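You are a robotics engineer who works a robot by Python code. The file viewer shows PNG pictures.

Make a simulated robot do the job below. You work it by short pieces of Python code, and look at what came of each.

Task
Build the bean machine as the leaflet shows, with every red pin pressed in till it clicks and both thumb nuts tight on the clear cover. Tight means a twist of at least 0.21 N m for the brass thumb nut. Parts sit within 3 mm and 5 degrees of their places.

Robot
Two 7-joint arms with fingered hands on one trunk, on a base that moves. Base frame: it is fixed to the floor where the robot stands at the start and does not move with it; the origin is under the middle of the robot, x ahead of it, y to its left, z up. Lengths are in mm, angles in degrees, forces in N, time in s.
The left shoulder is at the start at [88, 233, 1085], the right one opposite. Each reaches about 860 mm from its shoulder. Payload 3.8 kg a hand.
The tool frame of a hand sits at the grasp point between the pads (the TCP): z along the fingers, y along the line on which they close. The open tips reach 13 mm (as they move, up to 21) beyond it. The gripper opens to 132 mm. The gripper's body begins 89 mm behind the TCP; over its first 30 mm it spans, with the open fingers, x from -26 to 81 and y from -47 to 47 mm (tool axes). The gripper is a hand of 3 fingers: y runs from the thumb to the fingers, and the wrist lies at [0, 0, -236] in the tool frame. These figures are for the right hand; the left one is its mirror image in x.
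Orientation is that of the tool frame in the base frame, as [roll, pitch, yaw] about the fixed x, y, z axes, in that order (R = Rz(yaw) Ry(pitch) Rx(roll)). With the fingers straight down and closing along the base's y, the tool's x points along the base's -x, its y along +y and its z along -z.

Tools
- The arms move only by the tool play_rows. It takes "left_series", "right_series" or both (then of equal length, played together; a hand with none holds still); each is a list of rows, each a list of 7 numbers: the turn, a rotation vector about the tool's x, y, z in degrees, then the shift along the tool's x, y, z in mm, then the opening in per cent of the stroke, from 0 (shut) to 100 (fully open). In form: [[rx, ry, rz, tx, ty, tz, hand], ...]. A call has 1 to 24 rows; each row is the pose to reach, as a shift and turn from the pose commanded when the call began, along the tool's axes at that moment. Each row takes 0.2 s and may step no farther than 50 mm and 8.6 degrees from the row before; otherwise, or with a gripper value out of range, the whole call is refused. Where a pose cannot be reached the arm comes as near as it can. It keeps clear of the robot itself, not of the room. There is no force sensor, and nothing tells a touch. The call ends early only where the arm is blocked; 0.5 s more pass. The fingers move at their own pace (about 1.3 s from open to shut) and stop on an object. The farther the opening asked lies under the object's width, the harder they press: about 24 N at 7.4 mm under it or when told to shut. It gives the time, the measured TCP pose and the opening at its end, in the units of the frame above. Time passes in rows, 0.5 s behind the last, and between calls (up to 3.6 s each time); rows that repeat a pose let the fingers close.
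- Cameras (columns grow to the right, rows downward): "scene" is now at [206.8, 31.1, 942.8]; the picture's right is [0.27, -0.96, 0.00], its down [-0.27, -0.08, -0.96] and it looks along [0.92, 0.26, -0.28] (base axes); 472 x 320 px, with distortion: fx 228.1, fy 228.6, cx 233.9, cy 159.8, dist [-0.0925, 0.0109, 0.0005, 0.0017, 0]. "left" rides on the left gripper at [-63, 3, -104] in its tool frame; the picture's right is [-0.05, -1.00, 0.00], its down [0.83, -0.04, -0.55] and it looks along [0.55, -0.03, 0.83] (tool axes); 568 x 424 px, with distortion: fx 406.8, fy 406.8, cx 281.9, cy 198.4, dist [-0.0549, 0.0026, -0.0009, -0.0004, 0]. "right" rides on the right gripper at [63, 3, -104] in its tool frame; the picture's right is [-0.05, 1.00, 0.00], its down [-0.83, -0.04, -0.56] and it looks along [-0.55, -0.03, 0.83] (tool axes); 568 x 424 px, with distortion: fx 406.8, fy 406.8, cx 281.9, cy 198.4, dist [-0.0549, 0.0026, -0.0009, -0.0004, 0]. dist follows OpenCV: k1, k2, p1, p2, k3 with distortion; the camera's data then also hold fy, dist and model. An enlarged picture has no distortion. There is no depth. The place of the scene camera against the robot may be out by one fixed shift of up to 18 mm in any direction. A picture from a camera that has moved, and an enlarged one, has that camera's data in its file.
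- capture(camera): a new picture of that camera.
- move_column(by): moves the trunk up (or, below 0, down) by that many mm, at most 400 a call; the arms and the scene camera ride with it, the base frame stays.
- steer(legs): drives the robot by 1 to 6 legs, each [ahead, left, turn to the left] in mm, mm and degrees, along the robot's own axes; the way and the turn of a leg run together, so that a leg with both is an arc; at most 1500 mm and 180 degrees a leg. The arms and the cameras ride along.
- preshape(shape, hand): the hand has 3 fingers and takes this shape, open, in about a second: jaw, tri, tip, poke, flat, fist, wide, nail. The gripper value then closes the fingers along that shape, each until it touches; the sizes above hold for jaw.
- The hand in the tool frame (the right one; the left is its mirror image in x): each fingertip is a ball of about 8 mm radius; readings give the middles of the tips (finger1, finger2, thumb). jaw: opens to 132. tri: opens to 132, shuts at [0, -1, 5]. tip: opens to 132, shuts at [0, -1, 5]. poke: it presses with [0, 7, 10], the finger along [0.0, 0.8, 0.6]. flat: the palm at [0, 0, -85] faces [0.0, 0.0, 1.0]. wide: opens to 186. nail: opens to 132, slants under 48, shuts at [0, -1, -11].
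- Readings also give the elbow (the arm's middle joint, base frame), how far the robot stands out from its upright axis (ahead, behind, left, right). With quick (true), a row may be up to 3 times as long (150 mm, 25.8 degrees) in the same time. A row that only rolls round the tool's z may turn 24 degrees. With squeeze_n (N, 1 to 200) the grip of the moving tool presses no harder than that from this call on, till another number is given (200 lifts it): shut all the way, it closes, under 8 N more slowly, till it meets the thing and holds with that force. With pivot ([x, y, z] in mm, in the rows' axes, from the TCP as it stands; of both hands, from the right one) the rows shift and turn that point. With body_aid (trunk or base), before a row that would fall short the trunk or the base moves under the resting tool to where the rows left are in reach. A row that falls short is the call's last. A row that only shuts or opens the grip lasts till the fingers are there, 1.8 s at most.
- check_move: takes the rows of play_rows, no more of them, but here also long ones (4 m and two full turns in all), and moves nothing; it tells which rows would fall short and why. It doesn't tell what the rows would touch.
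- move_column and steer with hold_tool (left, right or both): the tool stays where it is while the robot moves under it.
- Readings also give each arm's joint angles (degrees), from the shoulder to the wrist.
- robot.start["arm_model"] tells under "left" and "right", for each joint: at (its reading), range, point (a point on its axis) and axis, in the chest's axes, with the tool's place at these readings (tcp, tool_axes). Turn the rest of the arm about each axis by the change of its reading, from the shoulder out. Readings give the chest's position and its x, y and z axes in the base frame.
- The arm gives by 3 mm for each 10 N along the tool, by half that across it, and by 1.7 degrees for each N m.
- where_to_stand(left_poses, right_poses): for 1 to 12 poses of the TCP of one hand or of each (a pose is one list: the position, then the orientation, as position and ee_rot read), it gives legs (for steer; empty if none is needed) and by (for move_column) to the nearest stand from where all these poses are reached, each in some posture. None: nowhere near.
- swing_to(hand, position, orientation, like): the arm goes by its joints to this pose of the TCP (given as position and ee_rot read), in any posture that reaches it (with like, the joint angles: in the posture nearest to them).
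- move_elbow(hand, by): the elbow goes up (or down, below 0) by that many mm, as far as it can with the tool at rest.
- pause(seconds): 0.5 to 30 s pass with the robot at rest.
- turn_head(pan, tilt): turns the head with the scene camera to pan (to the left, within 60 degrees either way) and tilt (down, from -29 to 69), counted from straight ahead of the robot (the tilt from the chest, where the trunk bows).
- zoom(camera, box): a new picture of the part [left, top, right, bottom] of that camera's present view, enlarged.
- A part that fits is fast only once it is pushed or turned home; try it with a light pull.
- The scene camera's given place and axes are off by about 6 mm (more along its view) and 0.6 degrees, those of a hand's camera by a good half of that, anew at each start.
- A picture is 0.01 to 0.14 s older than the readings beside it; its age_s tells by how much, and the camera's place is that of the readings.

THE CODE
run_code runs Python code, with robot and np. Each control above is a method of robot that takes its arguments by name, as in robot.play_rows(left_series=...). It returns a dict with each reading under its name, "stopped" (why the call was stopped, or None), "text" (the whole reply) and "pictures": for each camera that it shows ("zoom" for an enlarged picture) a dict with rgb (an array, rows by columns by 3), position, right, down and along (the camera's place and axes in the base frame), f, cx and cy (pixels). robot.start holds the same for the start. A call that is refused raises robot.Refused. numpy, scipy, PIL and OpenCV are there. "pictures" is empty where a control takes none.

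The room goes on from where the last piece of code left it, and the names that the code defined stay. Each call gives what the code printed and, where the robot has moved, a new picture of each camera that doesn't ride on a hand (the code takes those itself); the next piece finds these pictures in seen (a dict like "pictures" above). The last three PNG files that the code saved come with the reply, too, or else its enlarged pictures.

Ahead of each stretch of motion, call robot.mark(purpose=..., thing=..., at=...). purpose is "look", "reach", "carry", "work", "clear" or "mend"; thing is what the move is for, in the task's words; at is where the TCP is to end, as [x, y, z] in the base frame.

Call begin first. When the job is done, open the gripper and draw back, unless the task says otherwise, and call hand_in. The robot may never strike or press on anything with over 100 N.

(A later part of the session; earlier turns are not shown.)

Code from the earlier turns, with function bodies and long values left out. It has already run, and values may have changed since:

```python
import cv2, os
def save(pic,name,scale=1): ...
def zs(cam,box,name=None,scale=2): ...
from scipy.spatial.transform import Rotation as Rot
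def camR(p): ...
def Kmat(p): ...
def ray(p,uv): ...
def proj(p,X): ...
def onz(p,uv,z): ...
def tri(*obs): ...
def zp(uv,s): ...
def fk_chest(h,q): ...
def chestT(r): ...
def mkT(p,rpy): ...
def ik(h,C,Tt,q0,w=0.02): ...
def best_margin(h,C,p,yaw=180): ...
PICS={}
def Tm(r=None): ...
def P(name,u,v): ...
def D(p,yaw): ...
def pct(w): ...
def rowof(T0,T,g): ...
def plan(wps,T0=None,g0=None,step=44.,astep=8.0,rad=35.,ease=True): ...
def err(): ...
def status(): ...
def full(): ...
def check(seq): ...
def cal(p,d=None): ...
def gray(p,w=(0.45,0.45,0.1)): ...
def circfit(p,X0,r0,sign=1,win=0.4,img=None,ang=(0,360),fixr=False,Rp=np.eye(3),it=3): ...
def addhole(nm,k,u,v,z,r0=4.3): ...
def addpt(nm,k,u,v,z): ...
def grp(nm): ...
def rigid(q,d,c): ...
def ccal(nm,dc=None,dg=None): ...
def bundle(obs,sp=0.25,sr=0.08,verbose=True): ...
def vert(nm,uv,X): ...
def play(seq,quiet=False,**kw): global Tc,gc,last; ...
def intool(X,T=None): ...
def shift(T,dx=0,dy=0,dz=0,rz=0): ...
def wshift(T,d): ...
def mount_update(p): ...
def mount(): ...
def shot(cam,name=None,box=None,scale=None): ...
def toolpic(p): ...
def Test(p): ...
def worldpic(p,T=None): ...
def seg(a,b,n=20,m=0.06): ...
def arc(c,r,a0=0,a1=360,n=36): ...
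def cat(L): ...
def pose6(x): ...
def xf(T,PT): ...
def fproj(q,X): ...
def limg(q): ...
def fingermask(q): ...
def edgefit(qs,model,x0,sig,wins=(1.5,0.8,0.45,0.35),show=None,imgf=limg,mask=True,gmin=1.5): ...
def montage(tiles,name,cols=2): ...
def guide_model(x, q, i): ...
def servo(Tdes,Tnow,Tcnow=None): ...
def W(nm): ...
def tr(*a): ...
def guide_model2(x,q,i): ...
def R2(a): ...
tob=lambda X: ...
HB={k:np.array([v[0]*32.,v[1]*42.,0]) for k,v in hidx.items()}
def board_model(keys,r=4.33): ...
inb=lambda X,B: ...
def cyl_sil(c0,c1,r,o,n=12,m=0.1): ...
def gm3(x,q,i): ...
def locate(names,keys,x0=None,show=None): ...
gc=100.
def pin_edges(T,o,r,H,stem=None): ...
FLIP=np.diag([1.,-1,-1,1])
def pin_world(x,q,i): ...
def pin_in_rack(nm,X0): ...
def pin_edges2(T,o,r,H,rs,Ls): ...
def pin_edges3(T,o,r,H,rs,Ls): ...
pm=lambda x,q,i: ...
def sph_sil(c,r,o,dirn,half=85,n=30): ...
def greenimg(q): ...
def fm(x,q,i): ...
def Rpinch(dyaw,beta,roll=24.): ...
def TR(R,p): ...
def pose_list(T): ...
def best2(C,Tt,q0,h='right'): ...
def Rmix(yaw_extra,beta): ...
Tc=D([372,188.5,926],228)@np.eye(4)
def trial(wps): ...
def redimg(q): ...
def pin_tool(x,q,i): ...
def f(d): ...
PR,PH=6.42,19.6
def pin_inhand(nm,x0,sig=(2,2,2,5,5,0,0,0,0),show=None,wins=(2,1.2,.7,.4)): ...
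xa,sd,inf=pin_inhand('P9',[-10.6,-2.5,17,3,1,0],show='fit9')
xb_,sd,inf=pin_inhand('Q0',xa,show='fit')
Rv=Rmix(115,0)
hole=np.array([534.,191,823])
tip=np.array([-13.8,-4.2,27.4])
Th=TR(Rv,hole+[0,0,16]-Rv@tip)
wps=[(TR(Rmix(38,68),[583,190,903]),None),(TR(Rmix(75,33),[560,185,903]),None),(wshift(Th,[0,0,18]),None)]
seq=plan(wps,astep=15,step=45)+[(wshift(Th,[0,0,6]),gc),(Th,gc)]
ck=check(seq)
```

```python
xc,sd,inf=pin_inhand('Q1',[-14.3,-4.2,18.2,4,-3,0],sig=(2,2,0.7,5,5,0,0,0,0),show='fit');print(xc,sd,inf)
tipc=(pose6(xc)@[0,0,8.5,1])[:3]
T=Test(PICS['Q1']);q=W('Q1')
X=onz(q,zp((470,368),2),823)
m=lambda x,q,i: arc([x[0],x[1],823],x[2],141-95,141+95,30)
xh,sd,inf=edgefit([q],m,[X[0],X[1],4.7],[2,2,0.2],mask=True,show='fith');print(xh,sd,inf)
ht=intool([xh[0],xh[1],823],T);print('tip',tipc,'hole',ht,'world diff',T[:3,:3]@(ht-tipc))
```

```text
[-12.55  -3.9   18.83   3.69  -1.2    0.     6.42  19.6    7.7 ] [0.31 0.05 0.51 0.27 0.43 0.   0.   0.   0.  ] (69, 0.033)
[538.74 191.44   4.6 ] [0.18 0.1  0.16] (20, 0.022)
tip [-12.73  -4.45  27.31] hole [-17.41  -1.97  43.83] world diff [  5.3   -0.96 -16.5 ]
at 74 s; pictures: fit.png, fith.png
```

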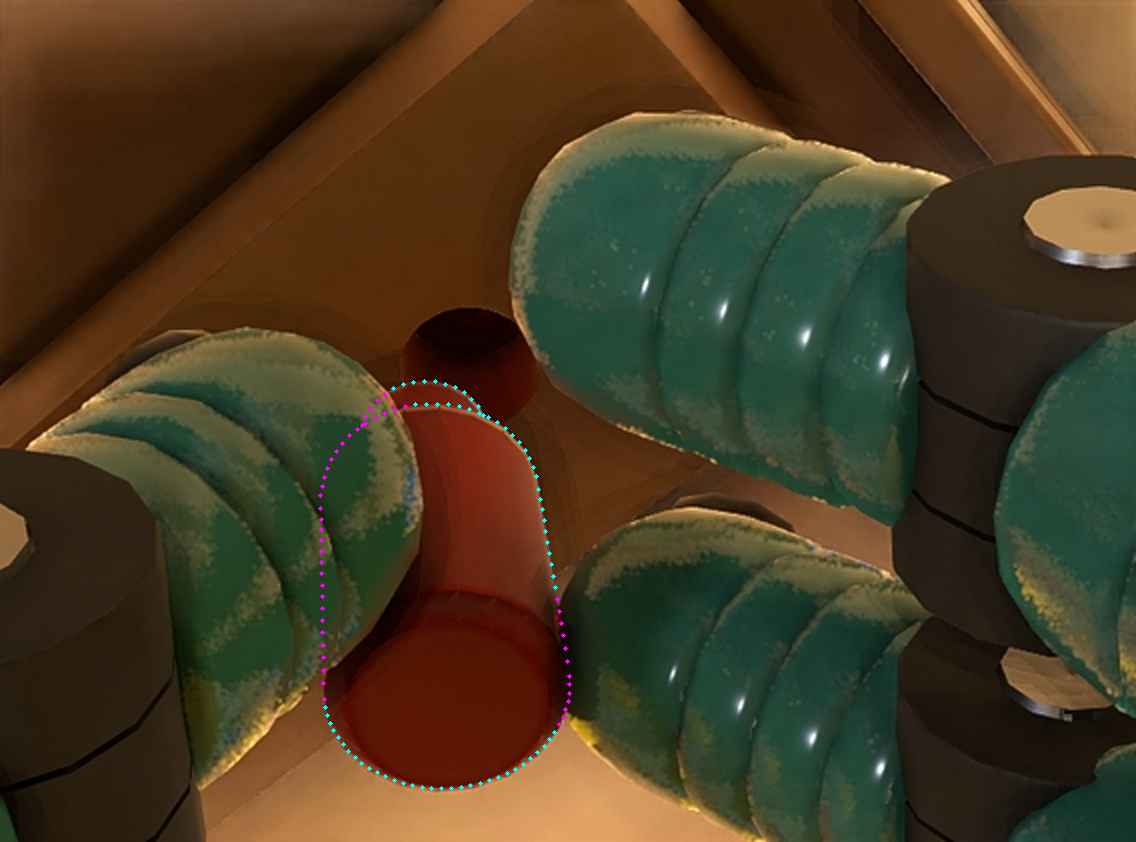

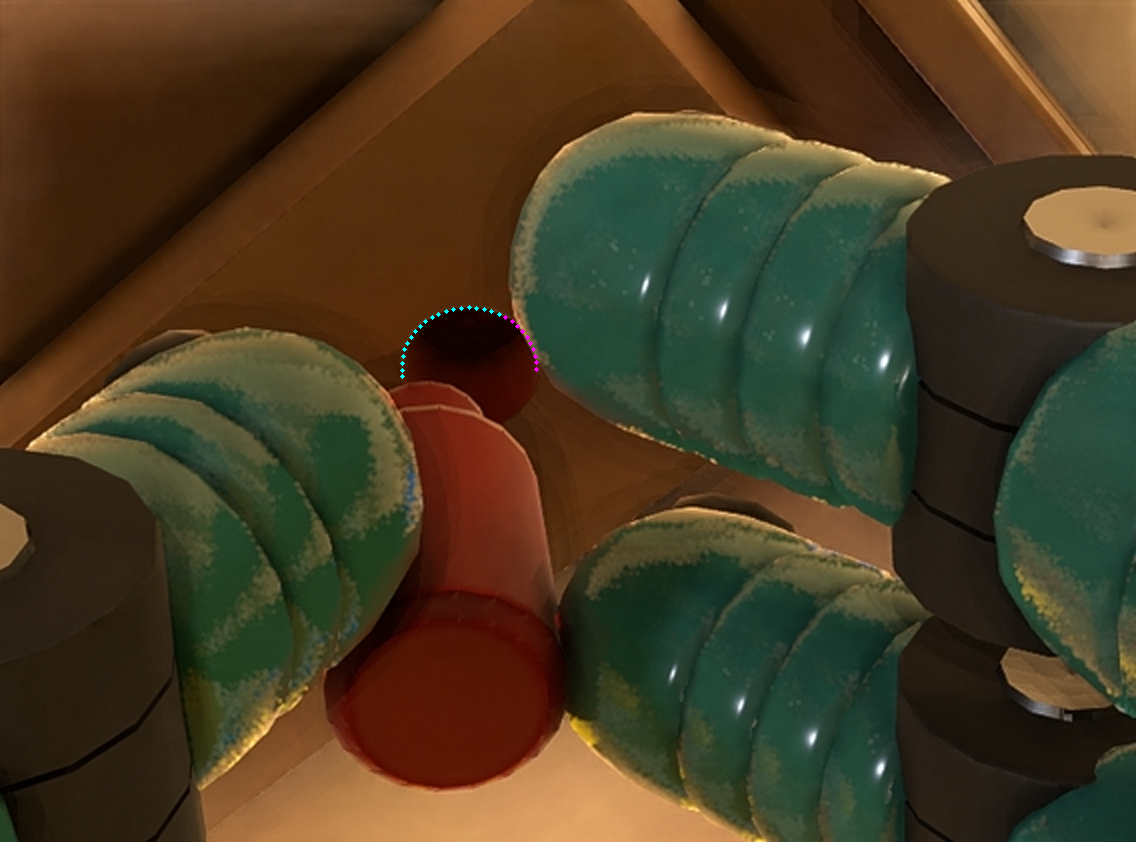

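```python
robot.mark(purpose='mend',thing='red pin 1 back into its rack hole',at=[531,202,842])
T1=wshift(Tc,[5.4,-0.6,0])
play([(wshift(Tc,[4.5,-0.5,-5]),gc),(wshift(T1,[0,0,-11]),gc),(wshift(T1,[0,0,-14]),gc)])
shot('right','Q4',[215,120,355,225]);shot('scene','Q5',[335,115,414,180])
xc,sd,inf=pin_inhand('Q4',xc,sig=(2,2,0.7,5,5,0,0,0,0));print(xc,sd,inf)
T=Test(PICS['Q4']);print((T@pose6(xc)@[0,0,8.5,1])[:3])
```

```text
t 75.5 pos [530.8, 203.2, 851.9] [179.6, 0.1, 140.9] w 5.7 err [-0.5  0.9 -0.5] [ 0.25 -0.33 -0.1 ]
[-12.62  -3.9   18.86   3.62  -0.74   0.     6.42  19.6    7.7 ] [0.29 0.05 0.49 0.25 0.5  0.   0.   0.   0.  ] (50, 0.016)
[538.8  190.97 823.89]
at 75 s; pictures: scene, Q4.png, Q5.png
```

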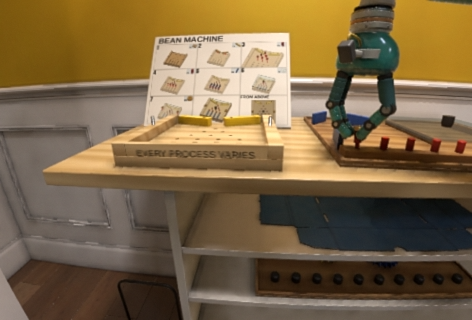

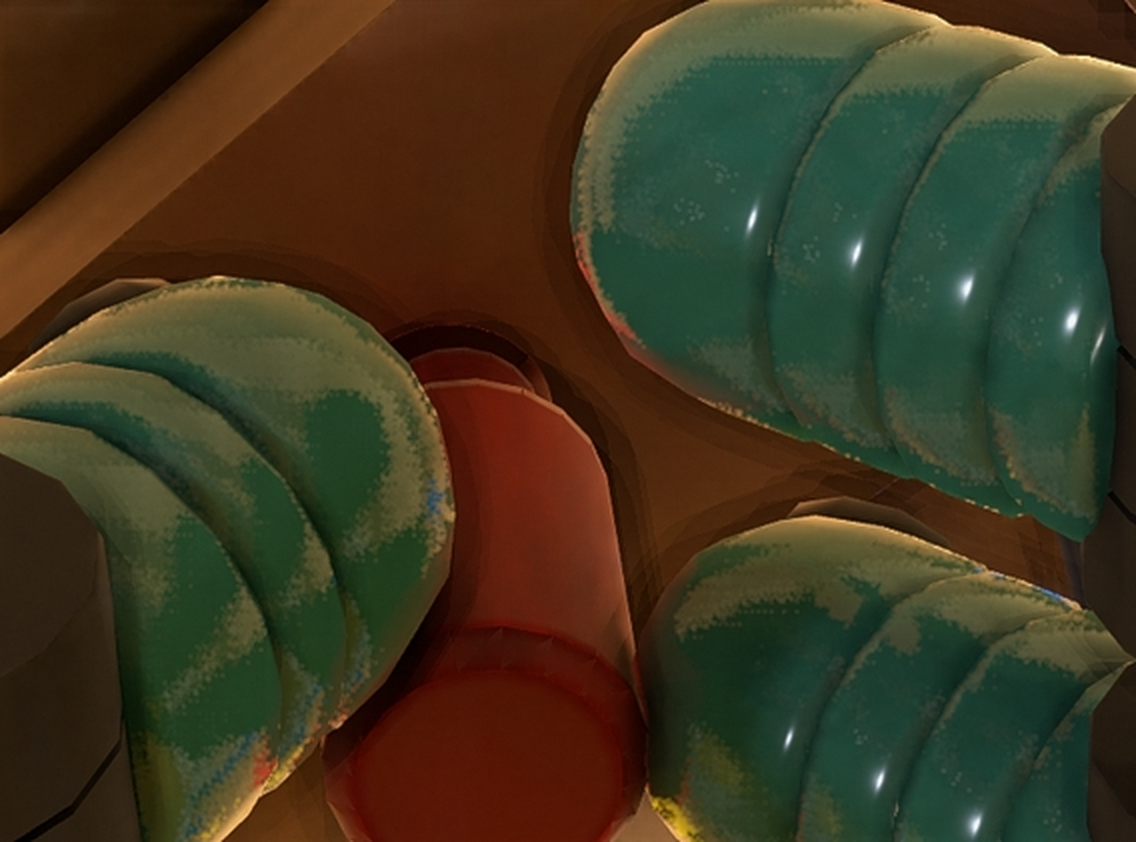

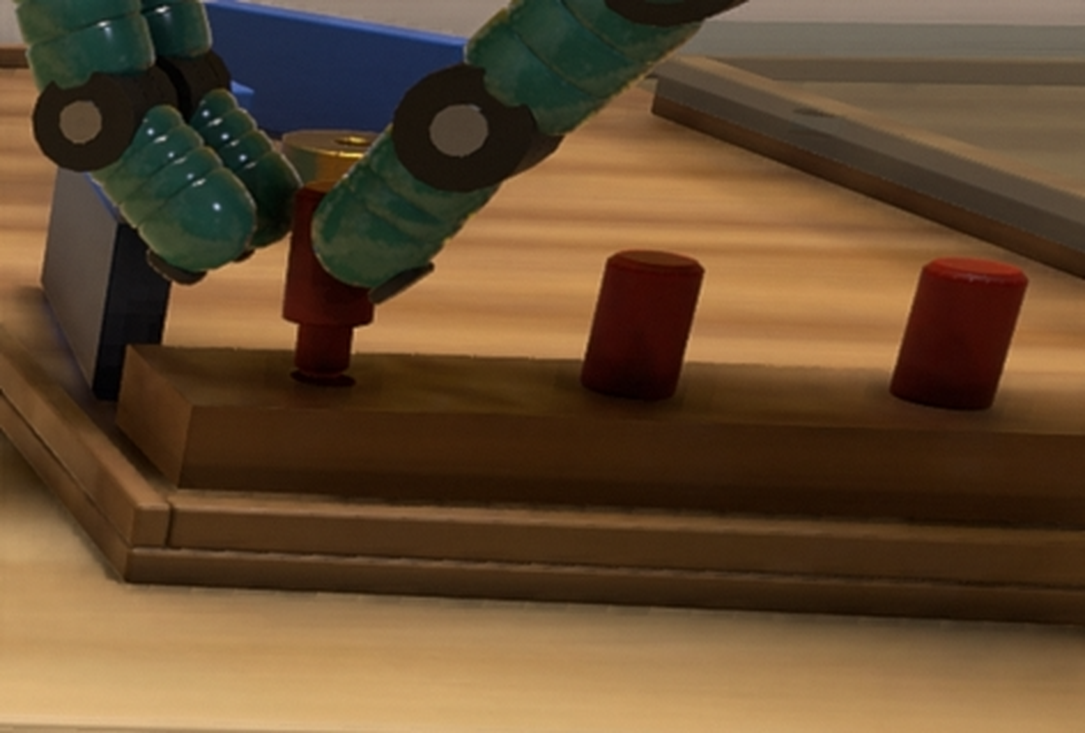

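```python
T1=Tc.copy()
play([(wshift(T1,[0,0,-dz]),gc) for dz in (3,6,8.3)])
play([(Tc,pct(18))]);full()
shot('right','Q6',[215,120,355,240]);shot('scene','Q7',[335,115,414,180])
```

```text
t 76.3 pos [530.8, 203.1, 843.5] [179.6, 0.1, 140.9] w 5.7 err [-0.5  0.8 -0.6] [ 0.25 -0.33 -0.1 ]
t 77.3 pos [530.7, 203.2, 843.6] [179.6, 0.1, 140.9] w 17.7 err [-0.6  0.9 -0.5] [ 0.25 -0.33 -0.1 ]
 tips [[11.7, 16.5, 4.4], [-12.0, 16.6, 6.2], [0.2, -18.4, 4.4]] q [81.6, 72.3, -44.7, 100.3, 84.9, -97.6, 14.3] chest [-24.5, 311.6, 1075.9] base [-61.9, 301.9, 19.9]
at 77 s; pictures: scene, Q6.png, Q7.png
```

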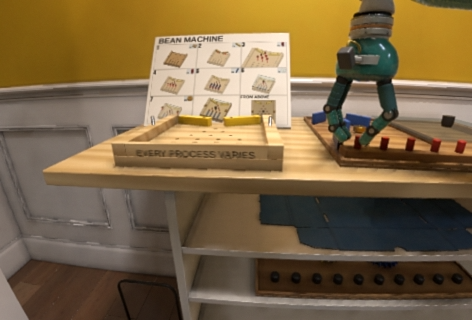

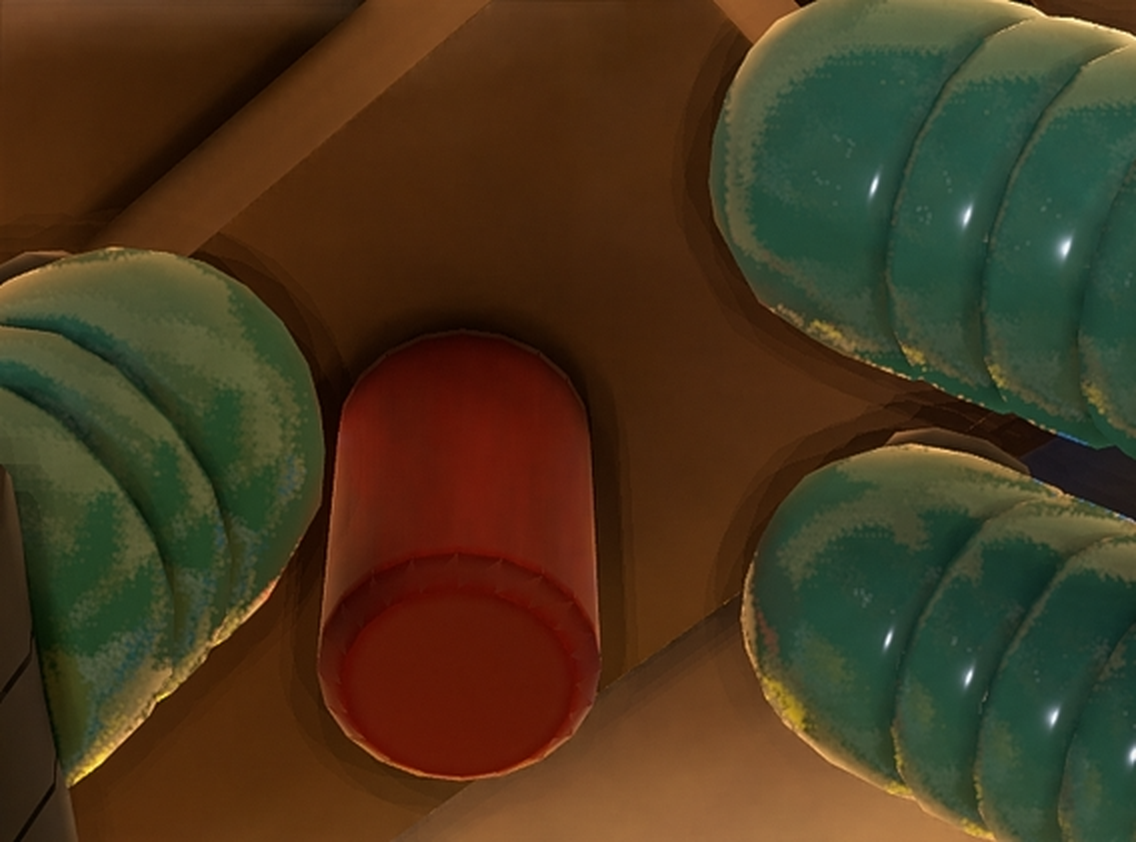

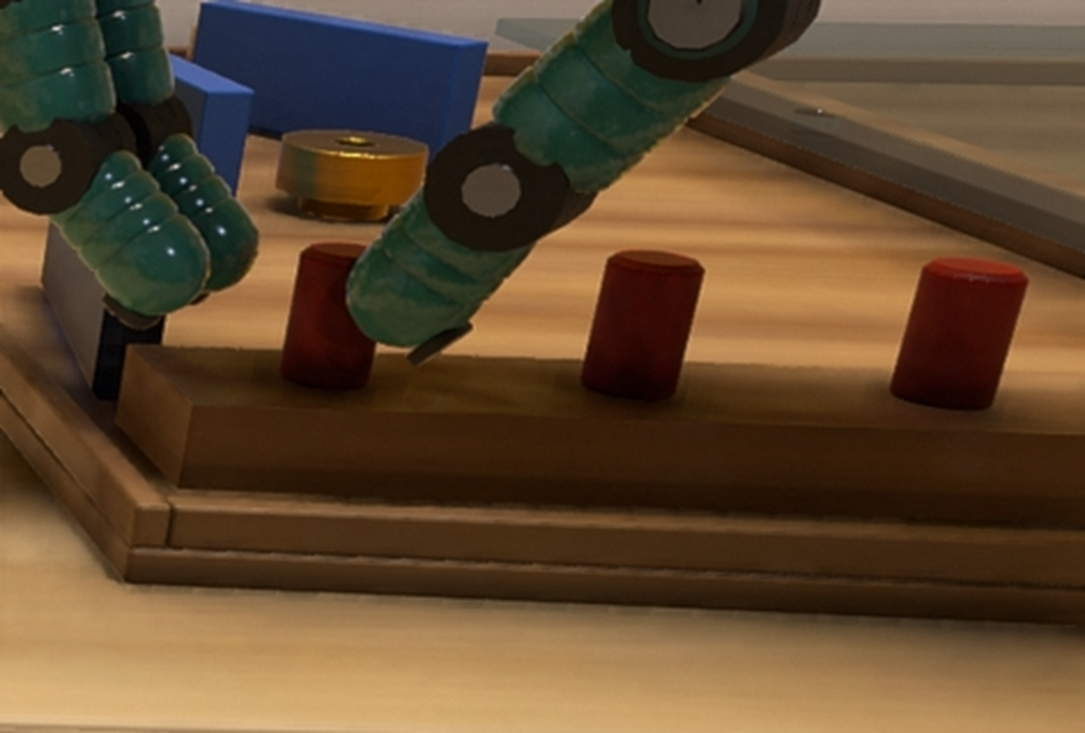

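```python
robot.mark(purpose='reach',thing='red pin 1 in the rack, from the working stand',at=[531,192,875])
play(plan([(wshift(Tc,[0,0,24]),None),(D([531,192,878],183),pct(22))],rad=10))
r=robot.steer(legs=[[160,-60,0]],hold_tool='right');last=r;print(r['stopped'],[l for l in r['text'].split('\n')][-2:]);status();full();print(last['right_elbow'])
shot('right','R2',[190,60,390,210]);shot('scene','R3')
```

```text
t 79.1 pos [529.2, 193.2, 877.7] [179.6, 0.0, -177.2] w 19.4 err [-1.8  1.2 -0.3] [ 0.4   0.02 -0.2 ]
None ['chest axes: [[0.8431, 0.3056, -0.4426], [-0.3407, 0.9402, 0.0001], [0.4161, 0.1507, 0.8967]]', 'head pan, tilt: [-12.1, 20.0]']
t 83.2 pos [529.2, 192.2, 877.5] [179.5, 0.0, -177.3] w 19.4 err [-1.8  0.2 -0.5] [ 0.5   0.02 -0.3 ]
 tips [[11.4, 18.2, 6.6], [-12.1, 18.0, 6.1], [-0.5, -19.9, 3.3]] q [76.3, 83.6, -37.3, 137.4, 96.5, -96.3, 0.3] chest [144.8, 310.0, 1078.8] base [104.1, 300.7, 20.0]
[518.5, -104.7, 1077.2]
at 83 s; pictures: scene, R2.png, R3.png
```

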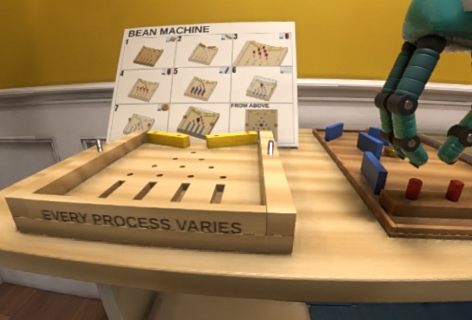

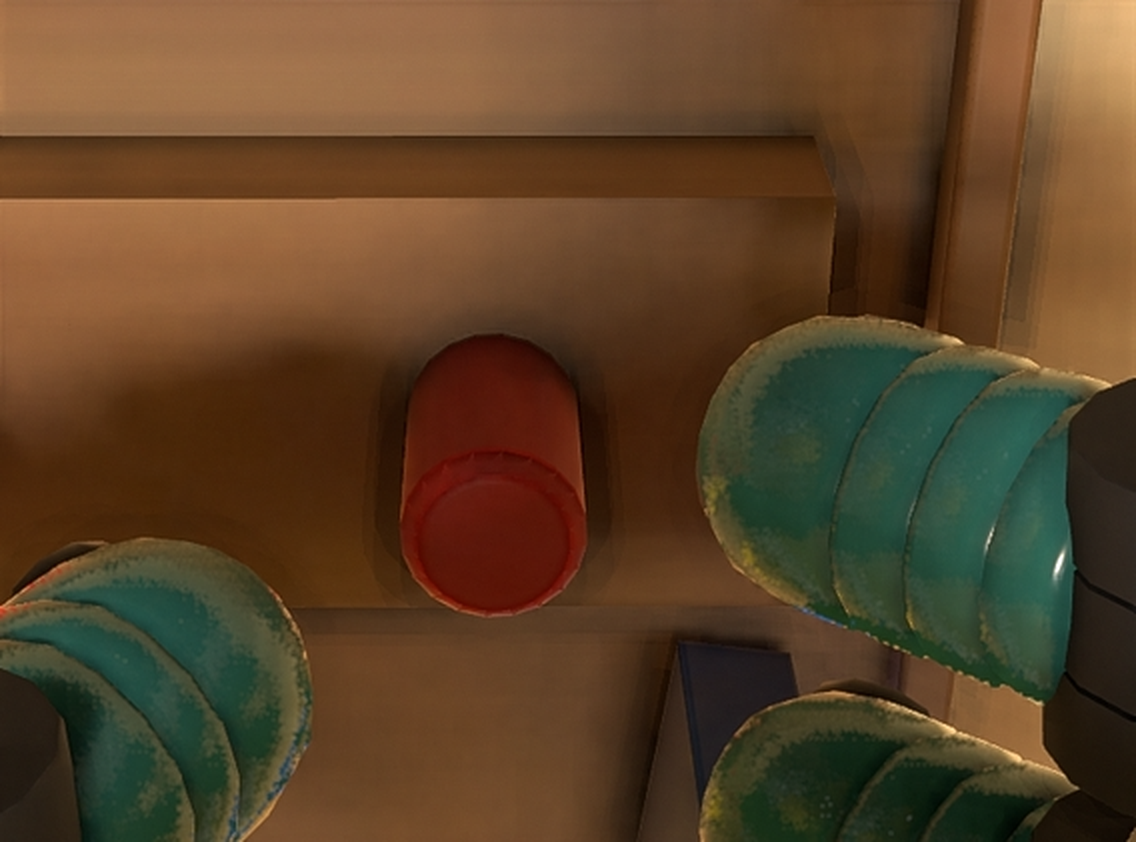

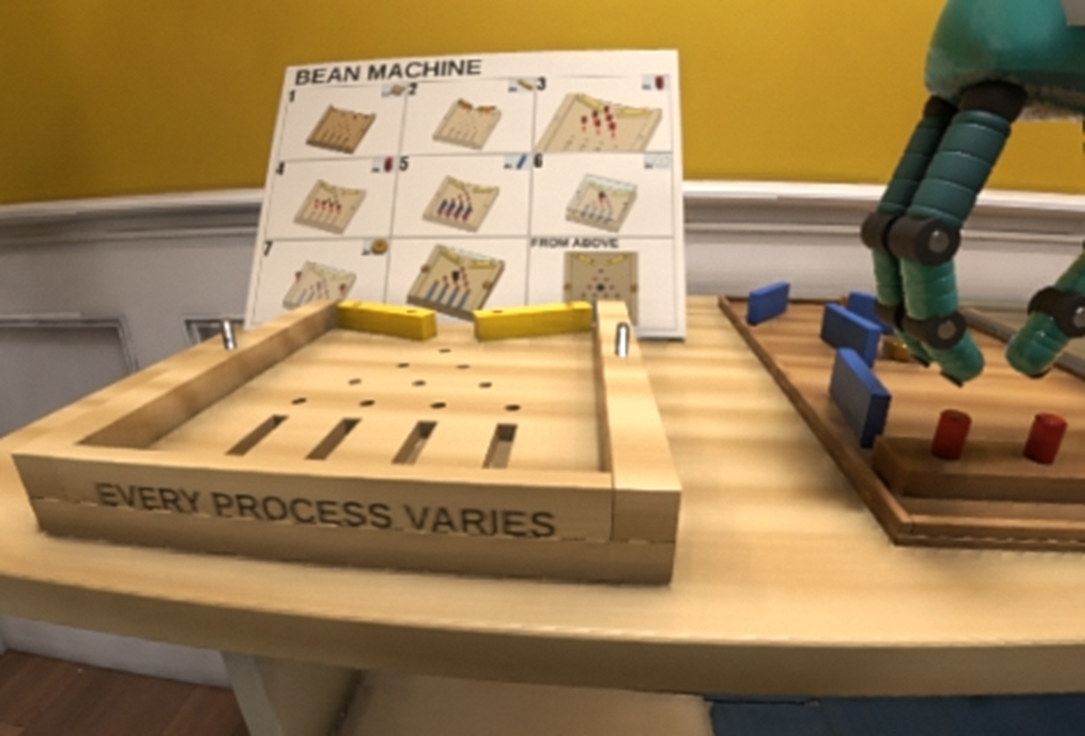

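```python
def redmask(q):
    im=q['rgb'].astype(float)+3
    m=(im[...,0]/im[...,1]>2.35)&(im[...,0]>25)&(im[...,0]/im[...,2]>1.8)
    return cv2.morphologyEx(m.astype(np.uint8),cv2.MORPH_OPEN,np.ones((3,3),np.uint8))
def pin_coarse(q,X0):
    m=redmask(q).astype(np.float32);best=None
    def score(X):
        uv=fproj(q,pin_edges(pose6([*X,0,0,0])@FLIP,q['position'],PR,PH)[0])
        mm=np.zeros(m.shape,np.uint8);cv2.fillConvexPoly(mm,cv2.convexHull(uv.astype(np.int32)),1)
        return (m*mm).sum()/max(1,mm.sum())
    X=np.array(X0,float)
    for st,n in((2.,4),(0.6,3)):
        c=[(score(X+[i*st,j*st,0]),i,j) for i in range(-n,n+1) for j in range(-n,n+1)];s,i,j=max(c);X=X+[i*st,j*st,0]
    return X,s
def zbox(p_tool,w):
    """zoom box of width w (px) round a tool-frame point"""
    q=toolpic(PICS['Q2']);u,v=fproj(q,np.array([p_tool],float))[0];h=w*424/568
    l=np.clip(u-w/2,0,568-w);t=np.clip(v-h/2,0,424-h);return [l,t,l+w,t+h]
RZ=823.
def see_pin(nm,X0,show=None):
    T=Tm();p=shot('right',nm,zbox(intool(np.array(X0)+[0,0,10],T),150));q=W(nm)
    X,s=pin_coarse(q,[X0[0],X0[1],RZ])
    x,sd,inf=edgefit([q],pin_world,[*X,0,0,0,PR,19.2],[3,3,0,0,0,0,0,0],wins=(1.2,.7,.4),show=show)
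    pt=intool(x[:3],Test(p));print(nm,'pin',x[:3],'tool',pt,'fill',round(s,2),inf)
    return x[:3],pt,s,inf
PINCH=np.array([-8.0,-0.8,17.0])
X,pt,s,inf=see_pin('S0',[539,191.5,823],show='fit')
d=pt-PINCH;print(d)
T1=shift(Tc,d[0],d[1],0)
play([(wshift(T1,[0,0,-d[2]*f]),pct(19)) for f in (0.3,0.65,0.9,1.0)])
X,pt,s,inf=see_pin('S1',X,show='fit2')
```

```text
S0 pin [539.66 190.72 823.  ] tool [-9.87 -2.38 54.59] fill 0.95 (102, 0.024)
[-1.87 -1.58 37.59]
t 85.0 pos [531.8, 192.0, 843.0] [179.5, 0.0, -177.3] w 18.0 err [-1.2  1.5  2.6] [ 0.5   0.02 -0.3 ]
S1 pin [540.2 191.7 823. ] tool [-8.12 -0.93 19.5 ] fill 0.92 (102, 0.078)
at 85 s; pictures: scene, fit.png, S1.png, fit2.png
```

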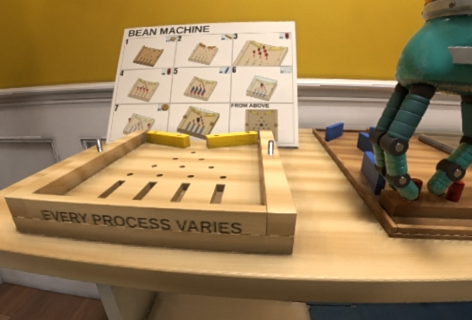

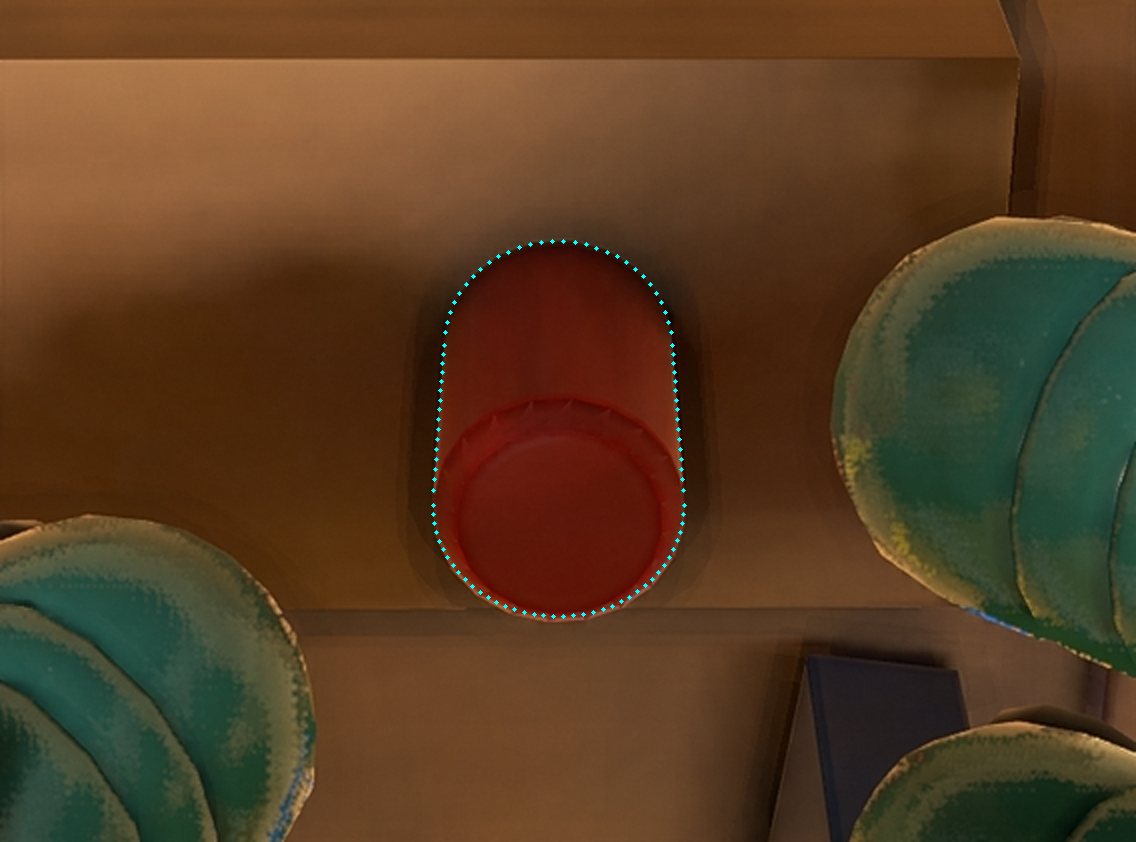

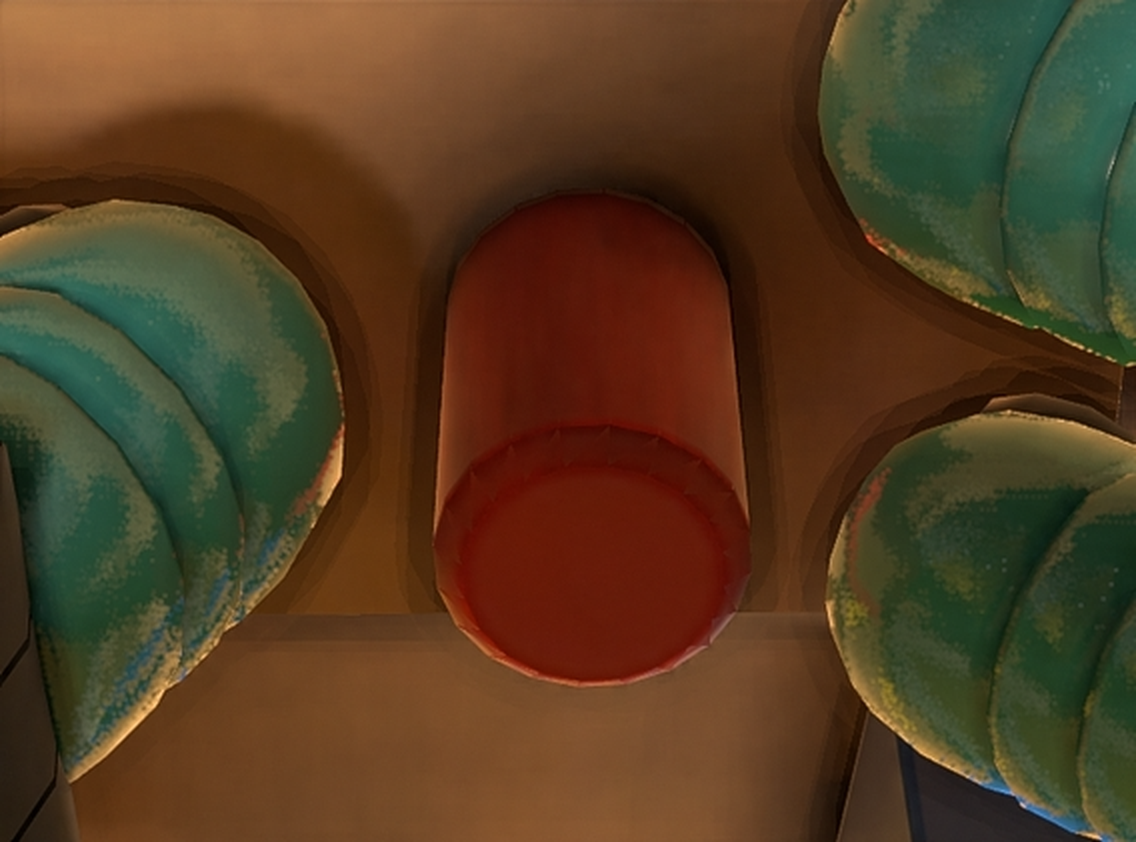

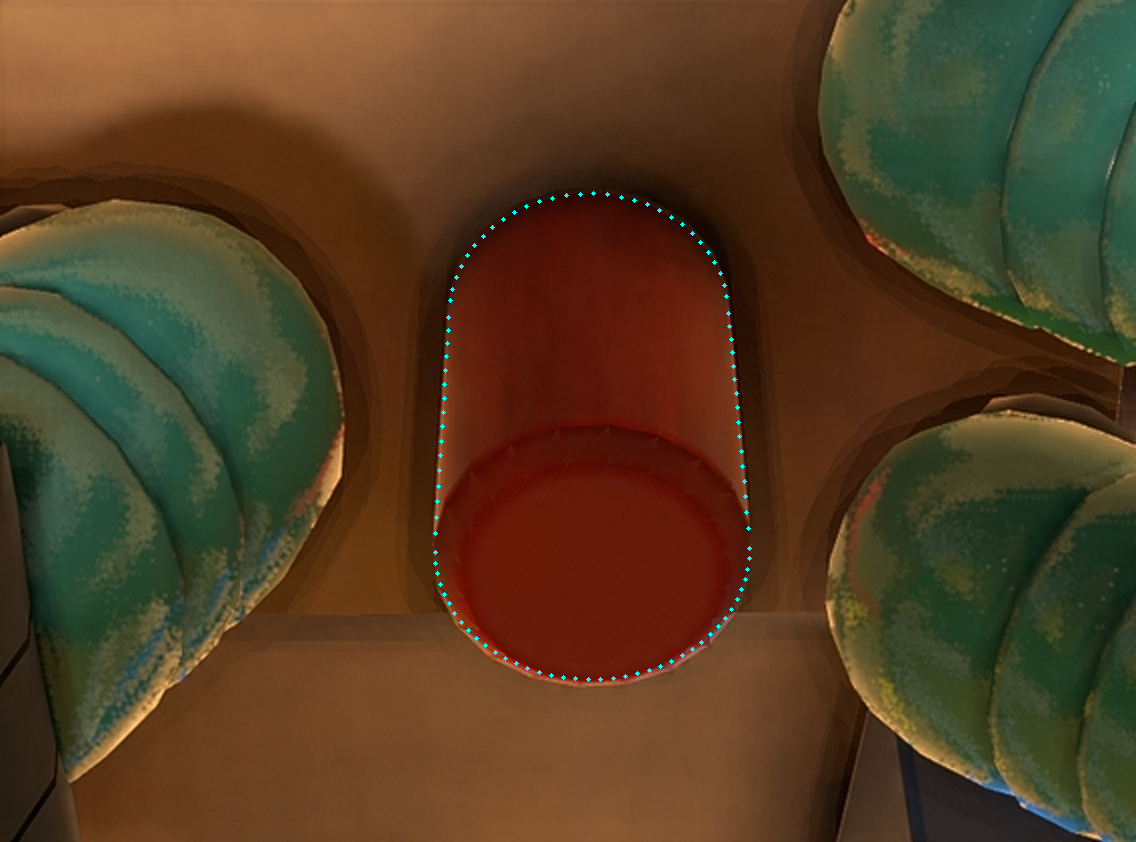

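```python
def pin_body(x,q,i): return pin_edges(pose6(x),q['position'],x[6],x[7])
def see_pin(nm,X0,show=None):
    T=Tm();p=shot('right',nm,zbox(intool(np.array(X0)+[0,0,10],T),150));q=W(nm);T=Test(p)
    X,s=pin_coarse(q,[X0[0],X0[1],RZ])
    x,sd,inf=edgefit([q],pin_world,[*X,0,0,0,PR,19.6],[3,3,0.6,0,0,0,0,0],wins=(1.2,.7,.4),show=show)
    pt=intool(x[:3],T);print(nm,'pin',x[:3],'tool',pt,'fill',round(s,2),inf)
    return x[:3],pt,s,inf
X,pt,s,inf=see_pin('S1',X)
d=pt-PINCH;print(d)
T1=shift(Tc,d[0],d[1],d[2])
play([(T1,pct(13))],quiet=True)
play([(T1,pct(6))],squeeze_n=5);full()
shot('right','S2',[215,120,355,240])
play([(wshift(T1,[0,0,dz]),gc) for dz in (3,9,18)]);full()
shot('right','S3',[215,120,355,240])
xc,sd,inf=pin_inhand('S3',[-8,-0.8,17,0,0,0],sig=(2,2,0.7,5,5,0,0,0,0),show='fit');print(xc,sd,inf)
```

```text
S1 pin [539.71 191.69 823.37] tool [-7.63 -0.91 19.13] fill 0.93 (102, 0.044)
[ 0.37 -0.11  2.13]
t 86.7 pos [531.4, 191.4, 839.4] [179.5, 0.0, -177.3] w 9.7 err [-1.2  1.   1.1] [ 0.5   0.02 -0.3 ]
 tips [[12.1, 10.9, 3.8], [-12.0, 11.5, 5.1], [0.4, -11.4, 2.5]] q [71.4, 82.4, -40.2, 137.3, 89.4, -93.0, -0.7] chest [145.3, 310.1, 1078.8] base [104.2, 300.7, 20.0]
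t 87.8 pos [531.4, 192.0, 857.7] [179.5, 0.0, -177.3] w 9.4 err [-1.2  1.6  1.4] [ 0.5   0.02 -0.3 ]
 tips [[11.5, 9.6, 4.1], [-12.0, 11.5, 5.1], [0.4, -11.4, 2.5]] q [73.3, 83.2, -38.6, 137.4, 92.7, -94.4, -0.5] chest [145.2, 310.1, 1078.8] base [104.2, 300.8, 20.0]
[-7.4  -0.67 16.56  3.06  1.84  0.    6.42 19.6   7.7 ] [0.24 0.06 0.44 0.3  0.45 0.   0.   0.   0.  ] (63, 0.031)
at 88 s; pictures: scene, S2.png, S3.png, fit.png
```

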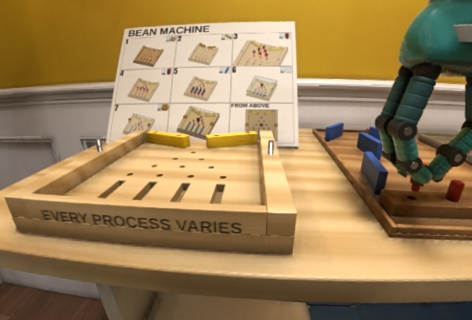

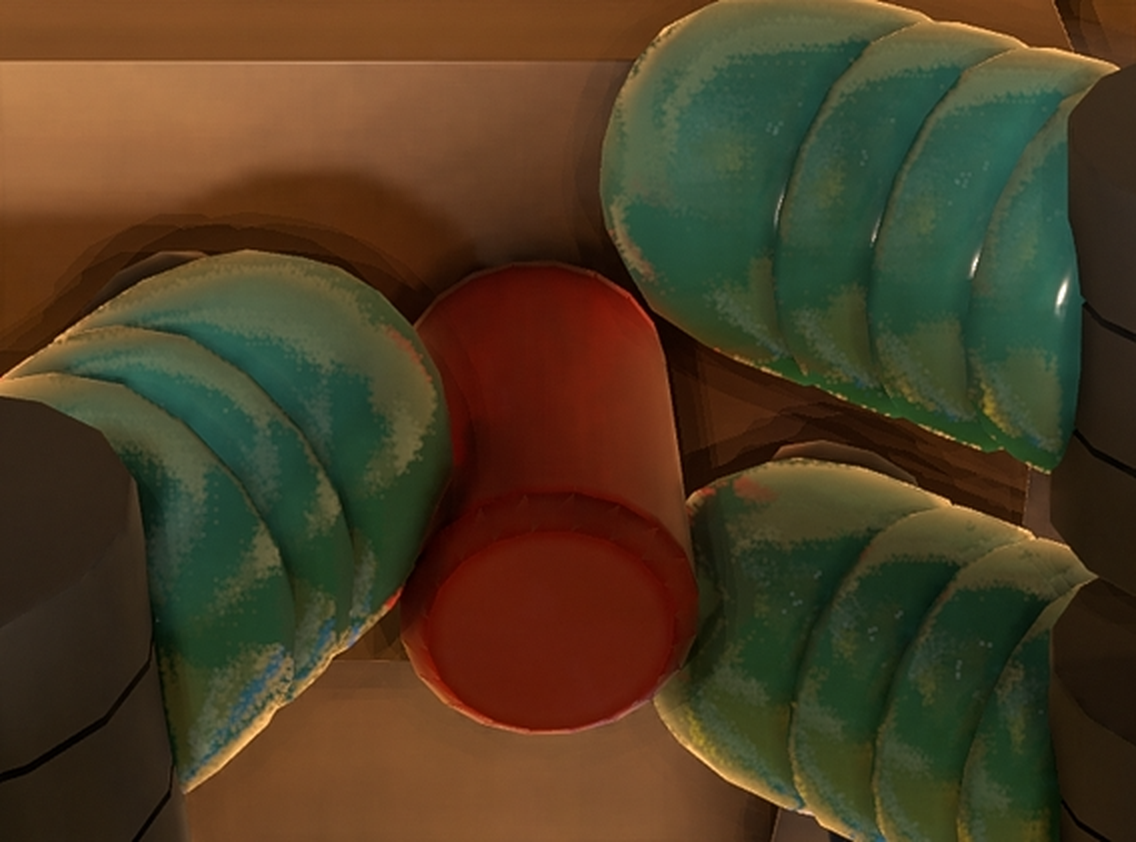

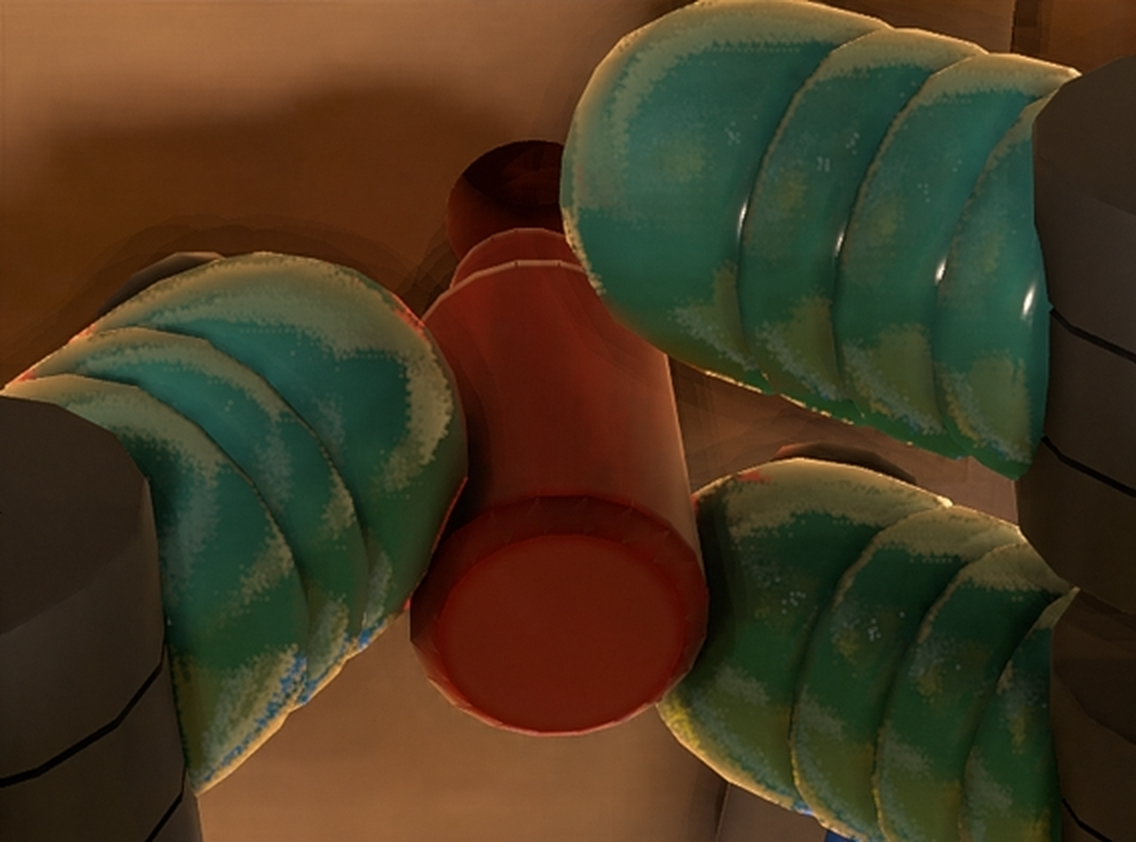

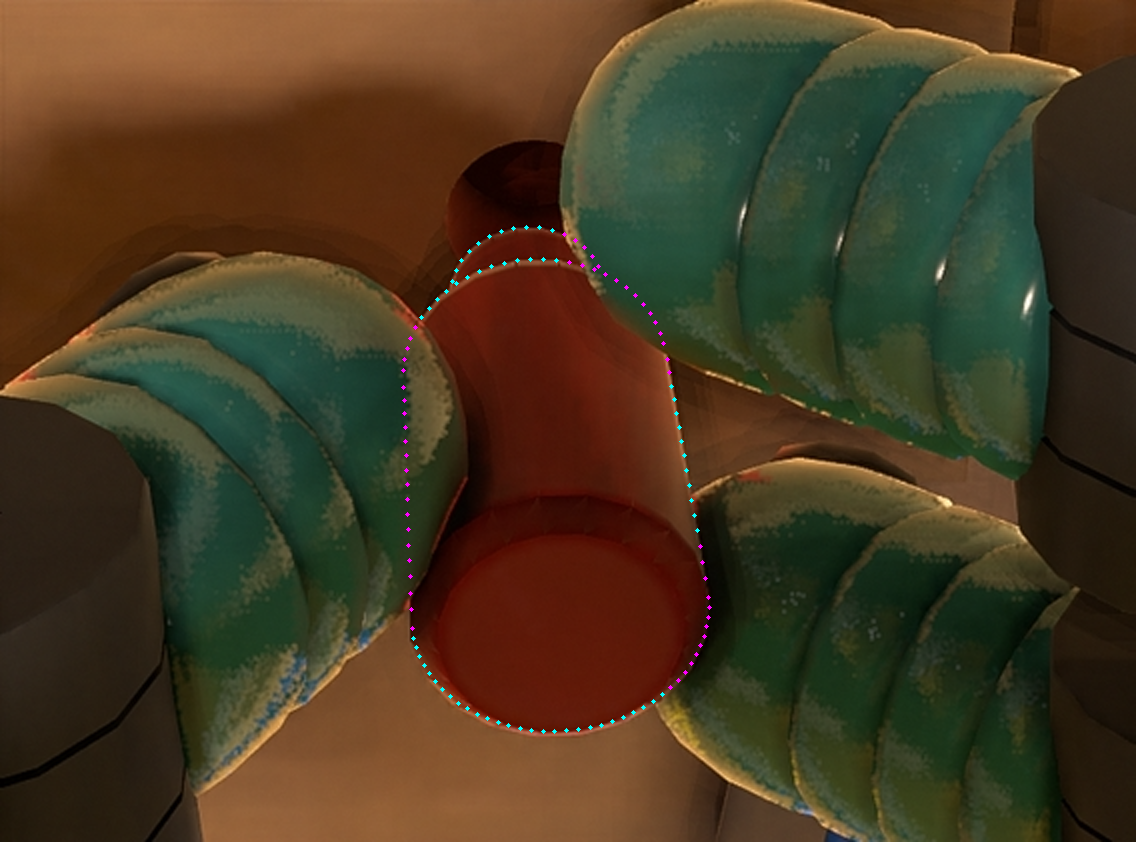

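```python
BW=np.array([598.6,466.4,821.9,0,0,2.88]);SL=9.0
def hole_w(k,B=None): 
    B=pose6(BW) if B is None else B
    return (B@np.r_[HB[k],1])[:3]
def pin_target(xc,tipw,yaw=183,frac=1.0):
    """tool pose that has the pin upright with its tip at tipw"""
    R=D([0,0,0],yaw)[:3,:3]@Rot.from_euler('xyz',np.array([xc[3],xc[4],0])*frac,degrees=True).as_matrix().T
    tip=(pose6(xc)@[0,0,SL,1])[:3]
    return TR(R,np.array(tipw)-R@tip)
OFF=np.array([-1.0,1.0,0.5])  # true minus commanded
hw=hole_w('h0')
robot.mark(purpose='carry',thing='red pin 1 to the top hole',at=[float(hw[0]-8),float(hw[1]),840])
Th=wshift(pin_target(xc,hw+[0,0,12]),-OFF)
play(plan([(wshift(Tc,[8,20,48]),None),(wshift(Th,[-12,-35,45]),None),(Th,None)],rad=35));full()
shot('right','T0');shot('right','T1',[215,105,355,240]);shot('scene','T2',[155,118,234,171])
```

```text
t 90.1 pos [655.1, 468.7, 860.9] [176.6, 1.7, -177.4] w 9.4 err [-0.5  0.7  2.2] [ 0.33  0.16 -0.29]
 tips [[11.5, 9.6, 4.1], [-12.0, 11.5, 5.1], [0.4, -11.4, 2.5]] q [105.1, 36.7, -60.7, 79.1, 80.7, -95.6, -9.4] chest [144.6, 309.2, 1077.5] base [104.2, 300.7, 20.0]
at 90 s; pictures: scene, T0.png, T1.png, T2.png
```

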